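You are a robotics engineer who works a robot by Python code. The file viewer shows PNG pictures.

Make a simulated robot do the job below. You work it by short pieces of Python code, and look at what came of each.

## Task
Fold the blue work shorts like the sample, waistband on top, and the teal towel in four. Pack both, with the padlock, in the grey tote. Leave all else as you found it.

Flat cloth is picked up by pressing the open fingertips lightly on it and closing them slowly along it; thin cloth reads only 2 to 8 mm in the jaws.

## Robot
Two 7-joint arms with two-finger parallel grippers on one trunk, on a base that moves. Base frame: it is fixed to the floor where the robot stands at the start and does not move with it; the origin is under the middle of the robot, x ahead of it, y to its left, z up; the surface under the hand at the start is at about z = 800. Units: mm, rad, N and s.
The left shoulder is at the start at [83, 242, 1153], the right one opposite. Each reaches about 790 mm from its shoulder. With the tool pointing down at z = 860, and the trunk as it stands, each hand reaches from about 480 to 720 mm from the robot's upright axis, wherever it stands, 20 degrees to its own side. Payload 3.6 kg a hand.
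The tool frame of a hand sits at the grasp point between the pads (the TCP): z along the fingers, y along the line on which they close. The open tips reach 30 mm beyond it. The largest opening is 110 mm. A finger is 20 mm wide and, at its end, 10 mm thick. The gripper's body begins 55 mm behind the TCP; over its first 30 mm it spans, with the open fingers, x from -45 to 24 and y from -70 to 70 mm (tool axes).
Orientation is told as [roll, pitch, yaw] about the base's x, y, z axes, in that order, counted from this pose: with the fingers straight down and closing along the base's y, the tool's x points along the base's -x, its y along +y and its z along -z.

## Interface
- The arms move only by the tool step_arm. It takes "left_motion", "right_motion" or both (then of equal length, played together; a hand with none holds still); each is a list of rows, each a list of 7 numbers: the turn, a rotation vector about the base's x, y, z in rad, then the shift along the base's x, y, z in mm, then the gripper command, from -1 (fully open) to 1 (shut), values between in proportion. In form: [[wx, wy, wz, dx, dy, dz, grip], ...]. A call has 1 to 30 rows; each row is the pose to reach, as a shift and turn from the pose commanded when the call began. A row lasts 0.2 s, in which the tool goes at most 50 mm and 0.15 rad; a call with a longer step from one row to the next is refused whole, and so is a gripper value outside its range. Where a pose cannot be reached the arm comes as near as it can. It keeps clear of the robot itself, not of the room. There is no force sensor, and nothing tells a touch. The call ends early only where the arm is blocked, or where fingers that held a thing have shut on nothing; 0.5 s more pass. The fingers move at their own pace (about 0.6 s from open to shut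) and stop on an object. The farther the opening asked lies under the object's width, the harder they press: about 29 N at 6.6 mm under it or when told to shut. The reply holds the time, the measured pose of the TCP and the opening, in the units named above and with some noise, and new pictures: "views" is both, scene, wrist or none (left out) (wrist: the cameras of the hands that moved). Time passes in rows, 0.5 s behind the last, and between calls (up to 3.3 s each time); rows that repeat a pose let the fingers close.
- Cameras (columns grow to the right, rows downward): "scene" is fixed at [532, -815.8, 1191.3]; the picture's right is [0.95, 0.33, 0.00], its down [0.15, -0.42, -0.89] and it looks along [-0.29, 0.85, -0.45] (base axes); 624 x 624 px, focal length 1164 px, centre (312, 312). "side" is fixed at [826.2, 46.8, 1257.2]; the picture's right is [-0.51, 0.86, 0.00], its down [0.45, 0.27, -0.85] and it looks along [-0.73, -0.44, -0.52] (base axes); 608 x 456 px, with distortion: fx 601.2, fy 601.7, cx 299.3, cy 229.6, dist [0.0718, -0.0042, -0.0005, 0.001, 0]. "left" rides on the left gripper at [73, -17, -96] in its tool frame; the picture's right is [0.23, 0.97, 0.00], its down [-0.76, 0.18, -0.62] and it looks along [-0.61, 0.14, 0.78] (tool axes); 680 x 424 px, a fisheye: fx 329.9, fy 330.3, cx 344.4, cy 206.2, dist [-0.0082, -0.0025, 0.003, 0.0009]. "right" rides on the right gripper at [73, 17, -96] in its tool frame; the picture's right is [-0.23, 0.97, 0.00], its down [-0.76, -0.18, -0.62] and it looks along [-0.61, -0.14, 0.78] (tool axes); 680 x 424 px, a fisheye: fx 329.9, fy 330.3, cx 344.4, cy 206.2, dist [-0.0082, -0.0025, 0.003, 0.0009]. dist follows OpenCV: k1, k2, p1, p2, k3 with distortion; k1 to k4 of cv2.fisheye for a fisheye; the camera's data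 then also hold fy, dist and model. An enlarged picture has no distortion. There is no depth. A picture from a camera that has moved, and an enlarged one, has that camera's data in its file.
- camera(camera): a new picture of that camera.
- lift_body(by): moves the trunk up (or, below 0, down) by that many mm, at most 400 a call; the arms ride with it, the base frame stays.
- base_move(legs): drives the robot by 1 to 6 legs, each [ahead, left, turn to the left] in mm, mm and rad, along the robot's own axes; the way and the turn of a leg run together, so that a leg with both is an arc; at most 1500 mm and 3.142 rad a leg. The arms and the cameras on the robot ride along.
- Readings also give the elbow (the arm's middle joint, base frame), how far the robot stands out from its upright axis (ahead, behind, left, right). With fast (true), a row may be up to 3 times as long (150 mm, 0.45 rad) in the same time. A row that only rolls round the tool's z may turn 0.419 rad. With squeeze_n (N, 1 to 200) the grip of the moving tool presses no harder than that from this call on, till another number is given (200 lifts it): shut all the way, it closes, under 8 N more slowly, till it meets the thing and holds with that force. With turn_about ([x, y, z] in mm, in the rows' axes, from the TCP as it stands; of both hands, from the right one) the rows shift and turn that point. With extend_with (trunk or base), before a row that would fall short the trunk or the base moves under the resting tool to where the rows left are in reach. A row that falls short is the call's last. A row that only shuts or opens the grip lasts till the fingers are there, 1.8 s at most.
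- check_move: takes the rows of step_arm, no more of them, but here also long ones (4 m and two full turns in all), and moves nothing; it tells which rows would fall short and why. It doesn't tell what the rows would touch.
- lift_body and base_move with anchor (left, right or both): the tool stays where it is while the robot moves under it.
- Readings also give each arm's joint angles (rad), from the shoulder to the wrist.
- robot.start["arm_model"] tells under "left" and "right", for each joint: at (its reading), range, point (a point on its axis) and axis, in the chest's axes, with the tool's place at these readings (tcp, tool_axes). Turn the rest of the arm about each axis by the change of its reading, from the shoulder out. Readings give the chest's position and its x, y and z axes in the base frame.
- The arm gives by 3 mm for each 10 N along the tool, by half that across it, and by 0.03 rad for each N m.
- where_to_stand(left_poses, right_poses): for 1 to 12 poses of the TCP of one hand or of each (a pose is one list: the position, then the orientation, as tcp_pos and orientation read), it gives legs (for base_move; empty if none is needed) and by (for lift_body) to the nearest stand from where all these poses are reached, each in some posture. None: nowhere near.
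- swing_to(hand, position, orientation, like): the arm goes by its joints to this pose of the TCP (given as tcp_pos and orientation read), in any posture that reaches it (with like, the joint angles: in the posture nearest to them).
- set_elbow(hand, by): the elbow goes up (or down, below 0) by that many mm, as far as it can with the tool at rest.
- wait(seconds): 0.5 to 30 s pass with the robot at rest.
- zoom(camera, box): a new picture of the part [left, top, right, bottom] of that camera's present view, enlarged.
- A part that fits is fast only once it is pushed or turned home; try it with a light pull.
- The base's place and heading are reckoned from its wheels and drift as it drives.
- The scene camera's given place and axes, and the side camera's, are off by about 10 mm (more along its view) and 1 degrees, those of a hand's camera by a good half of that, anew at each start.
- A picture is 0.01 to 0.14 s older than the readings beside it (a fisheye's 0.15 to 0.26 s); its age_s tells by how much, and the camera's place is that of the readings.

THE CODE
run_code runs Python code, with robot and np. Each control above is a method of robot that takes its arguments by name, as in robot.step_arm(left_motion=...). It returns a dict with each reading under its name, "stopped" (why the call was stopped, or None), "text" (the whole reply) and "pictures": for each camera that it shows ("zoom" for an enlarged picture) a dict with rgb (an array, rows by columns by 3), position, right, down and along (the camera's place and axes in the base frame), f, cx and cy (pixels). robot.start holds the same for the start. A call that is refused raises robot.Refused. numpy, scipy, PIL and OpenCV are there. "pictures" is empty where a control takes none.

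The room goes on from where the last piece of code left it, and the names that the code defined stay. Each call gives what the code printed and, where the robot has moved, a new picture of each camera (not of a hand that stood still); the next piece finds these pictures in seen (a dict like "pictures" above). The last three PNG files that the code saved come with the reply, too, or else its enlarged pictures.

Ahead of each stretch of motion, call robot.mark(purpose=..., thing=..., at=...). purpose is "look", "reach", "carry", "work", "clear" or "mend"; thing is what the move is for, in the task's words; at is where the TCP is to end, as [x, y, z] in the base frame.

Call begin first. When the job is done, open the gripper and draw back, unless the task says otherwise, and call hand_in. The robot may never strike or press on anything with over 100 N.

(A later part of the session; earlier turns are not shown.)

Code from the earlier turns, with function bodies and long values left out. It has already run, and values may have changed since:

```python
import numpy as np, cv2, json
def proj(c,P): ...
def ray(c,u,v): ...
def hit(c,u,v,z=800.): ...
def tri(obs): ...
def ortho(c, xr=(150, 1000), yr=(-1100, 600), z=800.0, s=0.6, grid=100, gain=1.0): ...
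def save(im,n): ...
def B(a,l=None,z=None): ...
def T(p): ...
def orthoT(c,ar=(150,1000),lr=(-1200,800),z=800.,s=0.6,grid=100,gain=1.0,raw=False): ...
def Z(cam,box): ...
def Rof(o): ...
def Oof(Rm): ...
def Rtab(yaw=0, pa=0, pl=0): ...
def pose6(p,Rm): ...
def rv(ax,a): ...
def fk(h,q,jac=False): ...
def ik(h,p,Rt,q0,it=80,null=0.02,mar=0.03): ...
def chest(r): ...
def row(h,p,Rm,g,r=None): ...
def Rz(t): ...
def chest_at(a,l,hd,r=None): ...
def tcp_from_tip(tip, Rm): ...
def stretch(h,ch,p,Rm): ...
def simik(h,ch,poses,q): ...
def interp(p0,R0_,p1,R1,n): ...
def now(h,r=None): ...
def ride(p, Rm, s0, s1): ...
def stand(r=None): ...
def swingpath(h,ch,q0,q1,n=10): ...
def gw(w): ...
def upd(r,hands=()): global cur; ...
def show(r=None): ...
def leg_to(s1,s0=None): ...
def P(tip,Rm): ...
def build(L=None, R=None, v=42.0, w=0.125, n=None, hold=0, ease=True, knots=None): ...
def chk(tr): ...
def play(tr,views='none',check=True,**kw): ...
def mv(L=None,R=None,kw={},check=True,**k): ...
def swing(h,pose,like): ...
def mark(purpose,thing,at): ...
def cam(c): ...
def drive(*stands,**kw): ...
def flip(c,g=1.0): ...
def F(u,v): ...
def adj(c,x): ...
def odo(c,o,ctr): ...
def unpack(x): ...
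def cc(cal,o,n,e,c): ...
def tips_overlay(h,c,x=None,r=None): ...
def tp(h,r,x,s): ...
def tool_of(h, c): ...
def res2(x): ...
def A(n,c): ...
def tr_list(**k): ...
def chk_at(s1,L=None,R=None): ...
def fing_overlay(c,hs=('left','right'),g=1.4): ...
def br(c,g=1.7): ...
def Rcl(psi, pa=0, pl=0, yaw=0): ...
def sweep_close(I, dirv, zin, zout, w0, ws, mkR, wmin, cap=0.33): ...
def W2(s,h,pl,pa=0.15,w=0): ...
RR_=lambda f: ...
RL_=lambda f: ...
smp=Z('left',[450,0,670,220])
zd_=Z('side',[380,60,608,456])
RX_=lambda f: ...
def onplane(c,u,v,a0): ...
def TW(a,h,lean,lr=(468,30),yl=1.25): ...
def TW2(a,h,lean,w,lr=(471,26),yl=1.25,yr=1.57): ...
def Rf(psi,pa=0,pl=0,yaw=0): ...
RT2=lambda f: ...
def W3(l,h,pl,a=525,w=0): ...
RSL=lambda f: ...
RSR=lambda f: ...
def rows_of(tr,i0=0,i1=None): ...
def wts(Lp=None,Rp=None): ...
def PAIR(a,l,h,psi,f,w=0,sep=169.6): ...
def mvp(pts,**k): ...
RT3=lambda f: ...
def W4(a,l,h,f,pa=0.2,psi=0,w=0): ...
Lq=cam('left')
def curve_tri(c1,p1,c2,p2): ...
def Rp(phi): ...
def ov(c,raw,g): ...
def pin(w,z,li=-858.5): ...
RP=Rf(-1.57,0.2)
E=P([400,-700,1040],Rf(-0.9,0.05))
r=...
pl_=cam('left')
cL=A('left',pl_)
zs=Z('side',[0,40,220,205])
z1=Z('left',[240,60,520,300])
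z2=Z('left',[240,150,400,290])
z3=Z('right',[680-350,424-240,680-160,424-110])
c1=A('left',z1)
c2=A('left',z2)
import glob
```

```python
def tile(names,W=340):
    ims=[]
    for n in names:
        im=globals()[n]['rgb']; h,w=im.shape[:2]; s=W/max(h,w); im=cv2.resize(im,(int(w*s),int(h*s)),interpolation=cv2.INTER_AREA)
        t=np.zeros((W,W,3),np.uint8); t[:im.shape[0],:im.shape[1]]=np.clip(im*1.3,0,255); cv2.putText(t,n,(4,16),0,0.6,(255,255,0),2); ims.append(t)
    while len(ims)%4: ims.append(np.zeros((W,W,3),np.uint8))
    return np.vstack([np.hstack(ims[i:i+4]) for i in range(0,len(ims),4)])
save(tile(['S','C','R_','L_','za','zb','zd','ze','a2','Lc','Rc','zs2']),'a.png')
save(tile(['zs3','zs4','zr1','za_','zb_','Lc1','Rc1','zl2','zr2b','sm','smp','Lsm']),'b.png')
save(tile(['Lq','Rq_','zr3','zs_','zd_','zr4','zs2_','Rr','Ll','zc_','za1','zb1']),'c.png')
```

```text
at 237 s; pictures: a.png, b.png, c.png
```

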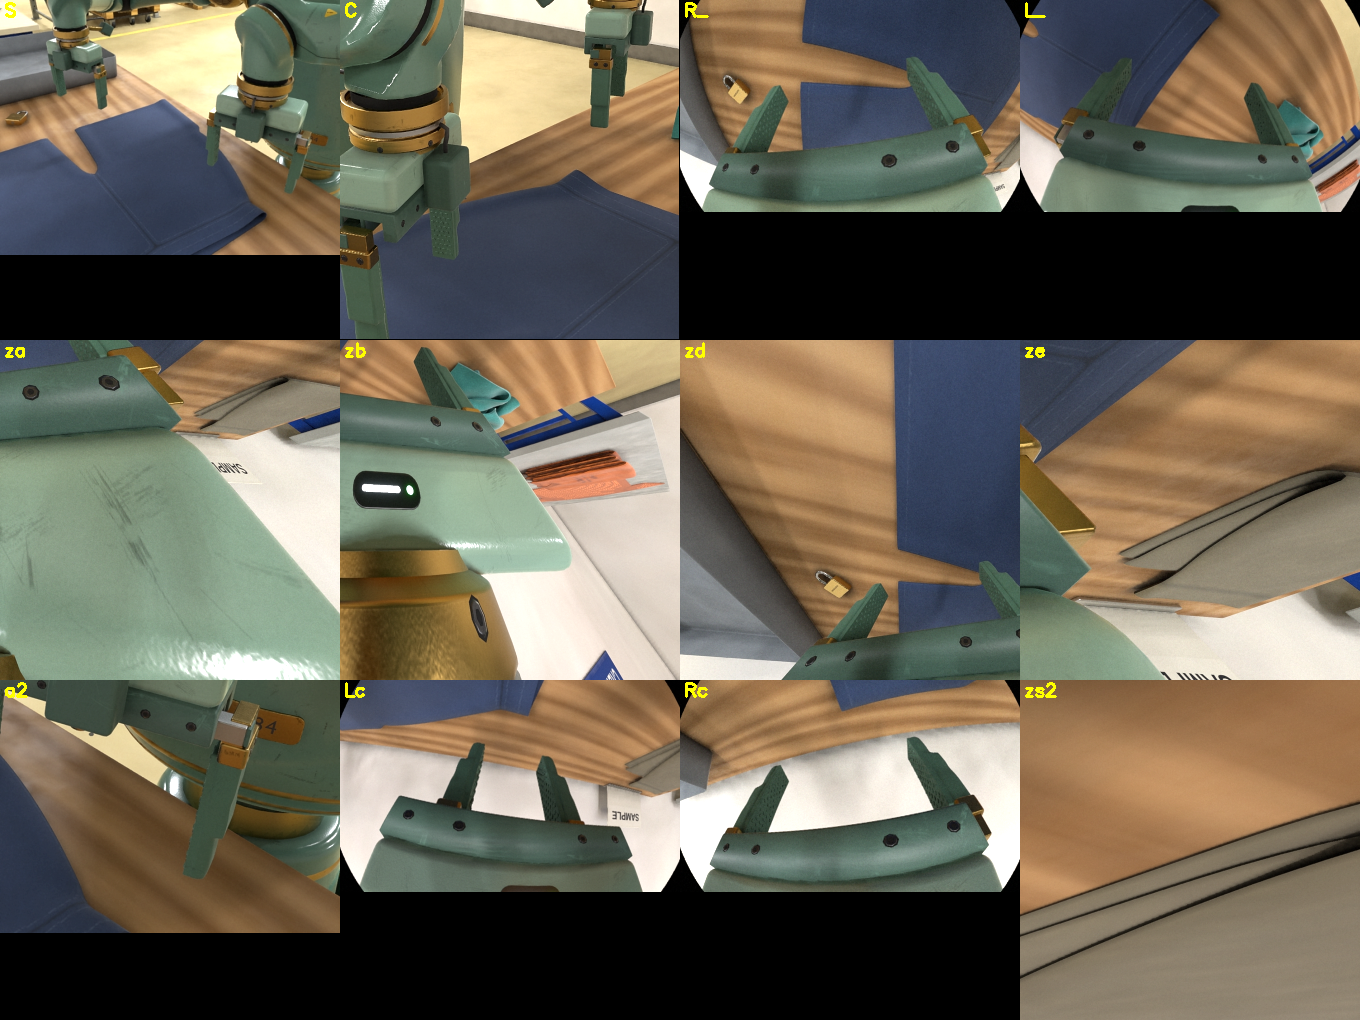

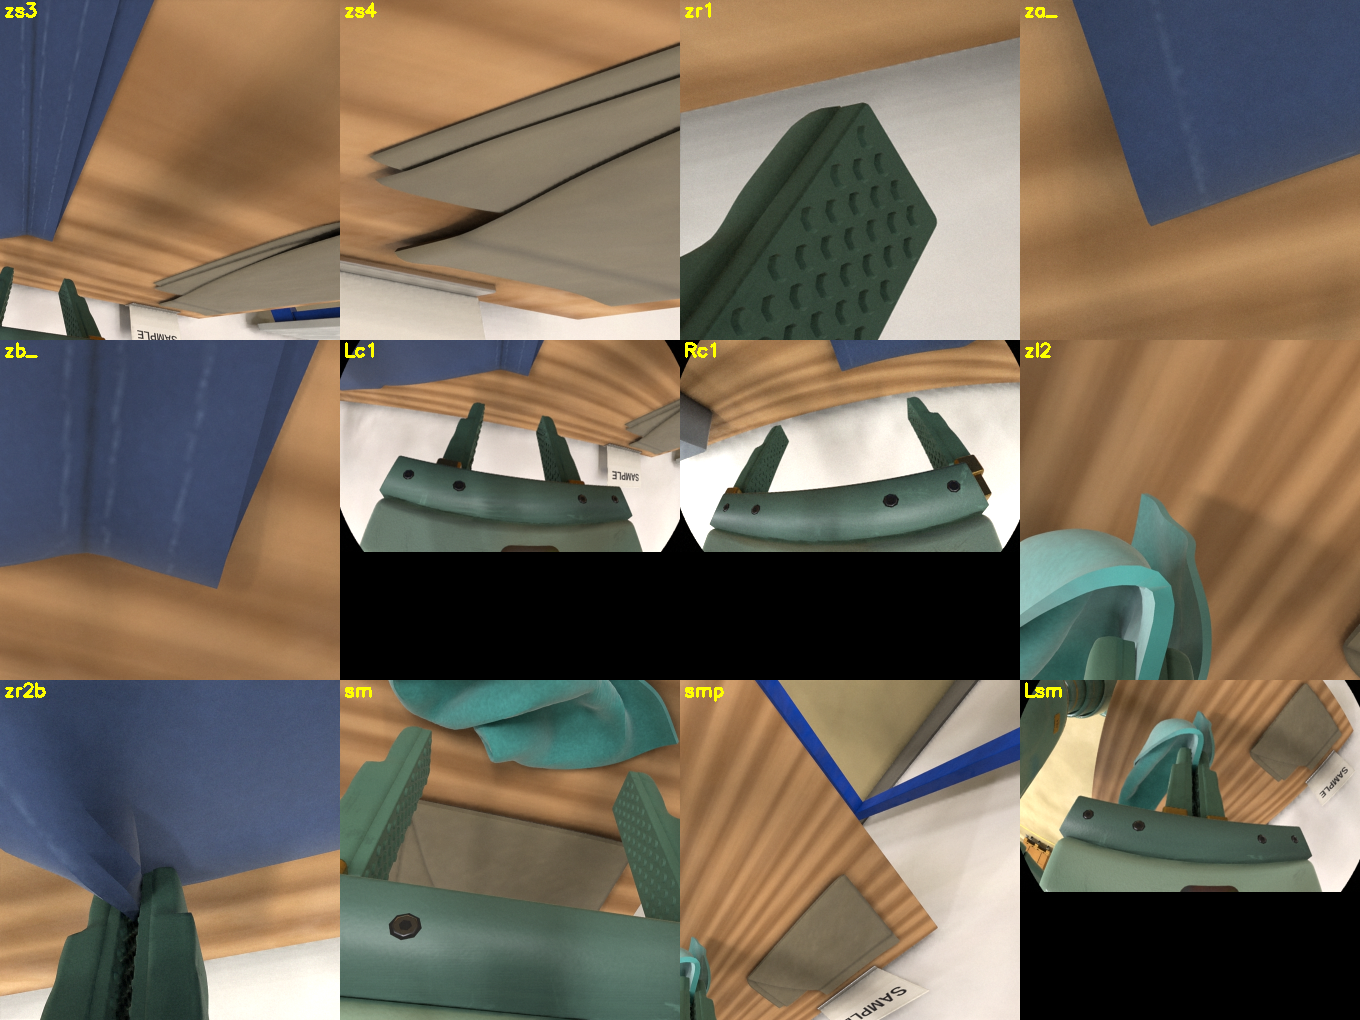

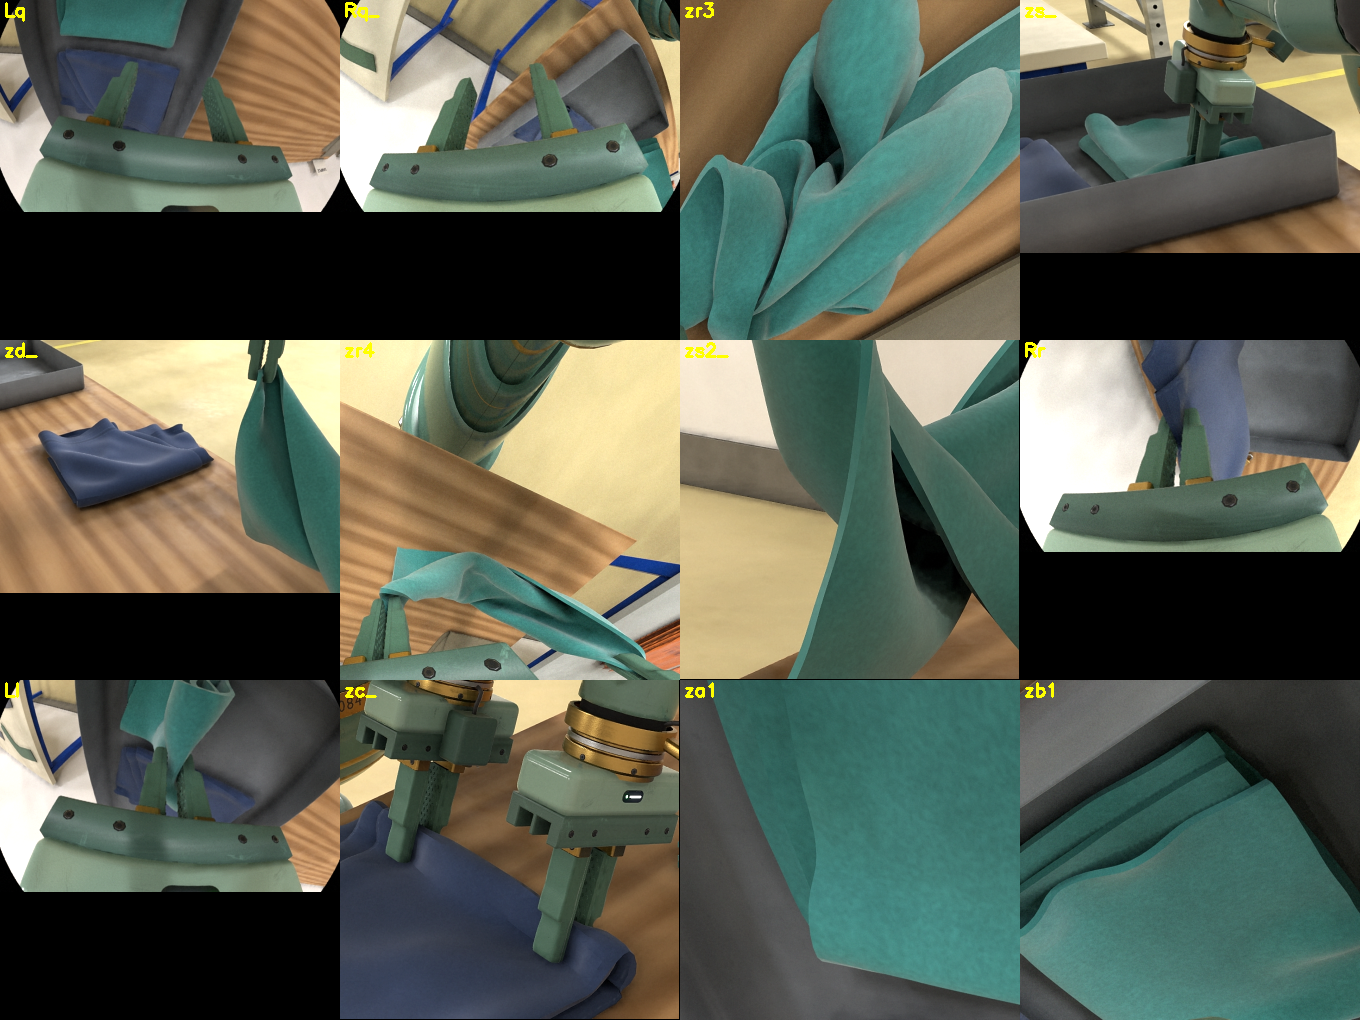

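```python
cs=A('left',smp) if 'position' in smp else None
i1=orthoT([cs],(570,900),(330,710),z=808,s=2.0,gain=1.5,grid=50)
i2=orthoT([c1],(445,775),(-1000,-620),z=815,s=2.0,gain=1.9,grid=50)
save(np.hstack([i1,i2]),'a.png')
cq=A('left',Lq)
save(orthoT([cq],(445,775),(-1000,-620),z=815,s=2.0,gain=2.0,grid=50),'b.png')
save(np.clip(zd_['rgb']*1.4,0,255).astype(np.uint8),'c.png')
```

```text
at 237 s; pictures: a.png, b.png, c.png
```

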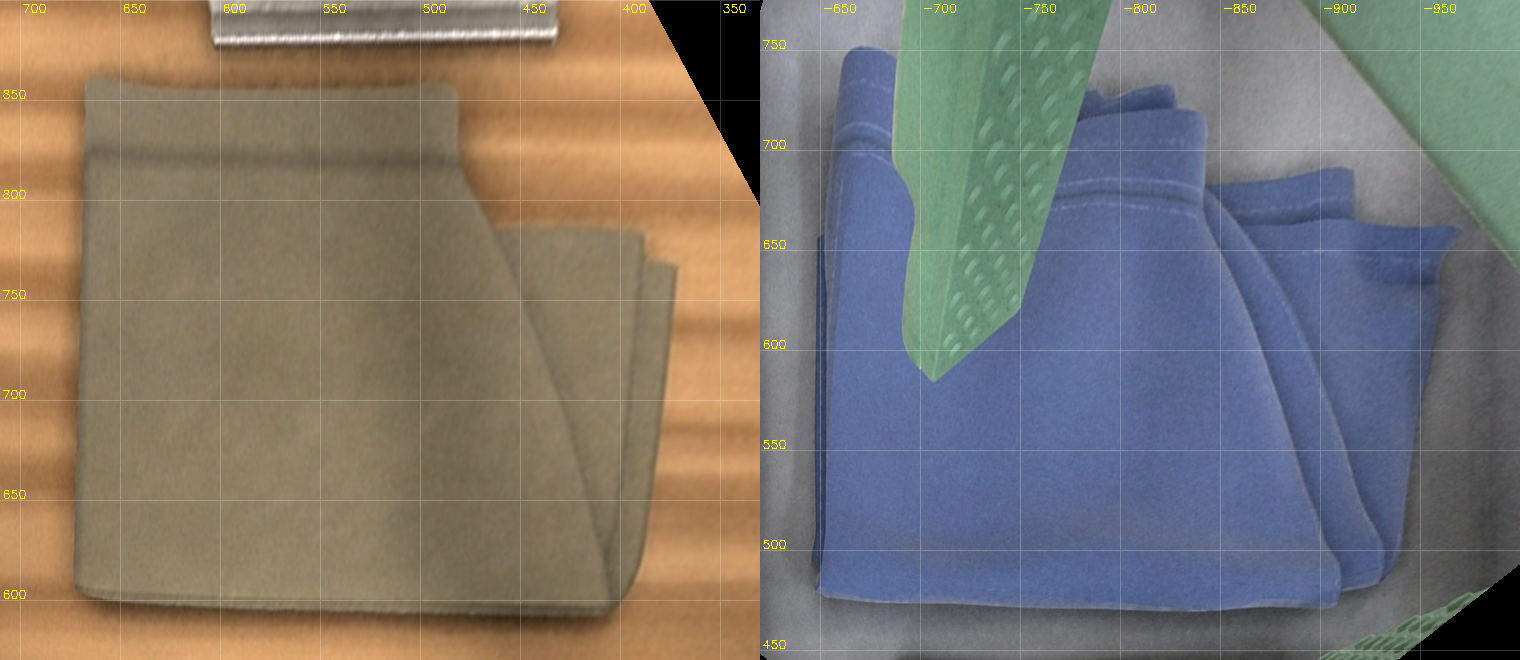

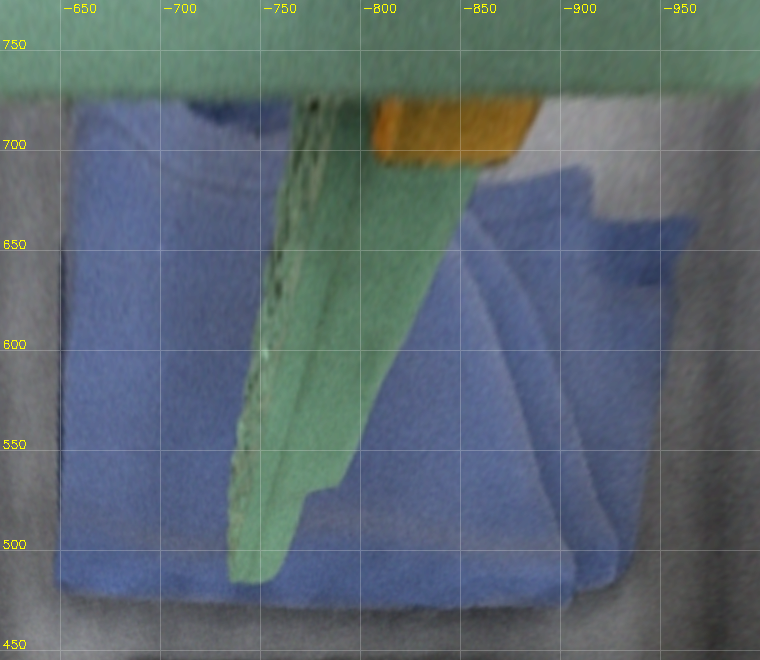

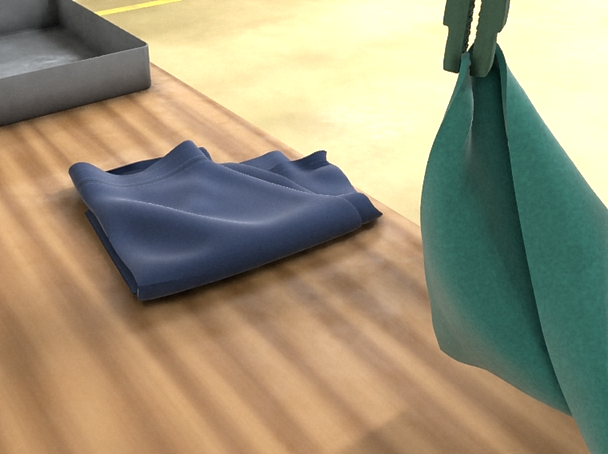

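Request:
hand_in()

```text
Handed in.
```

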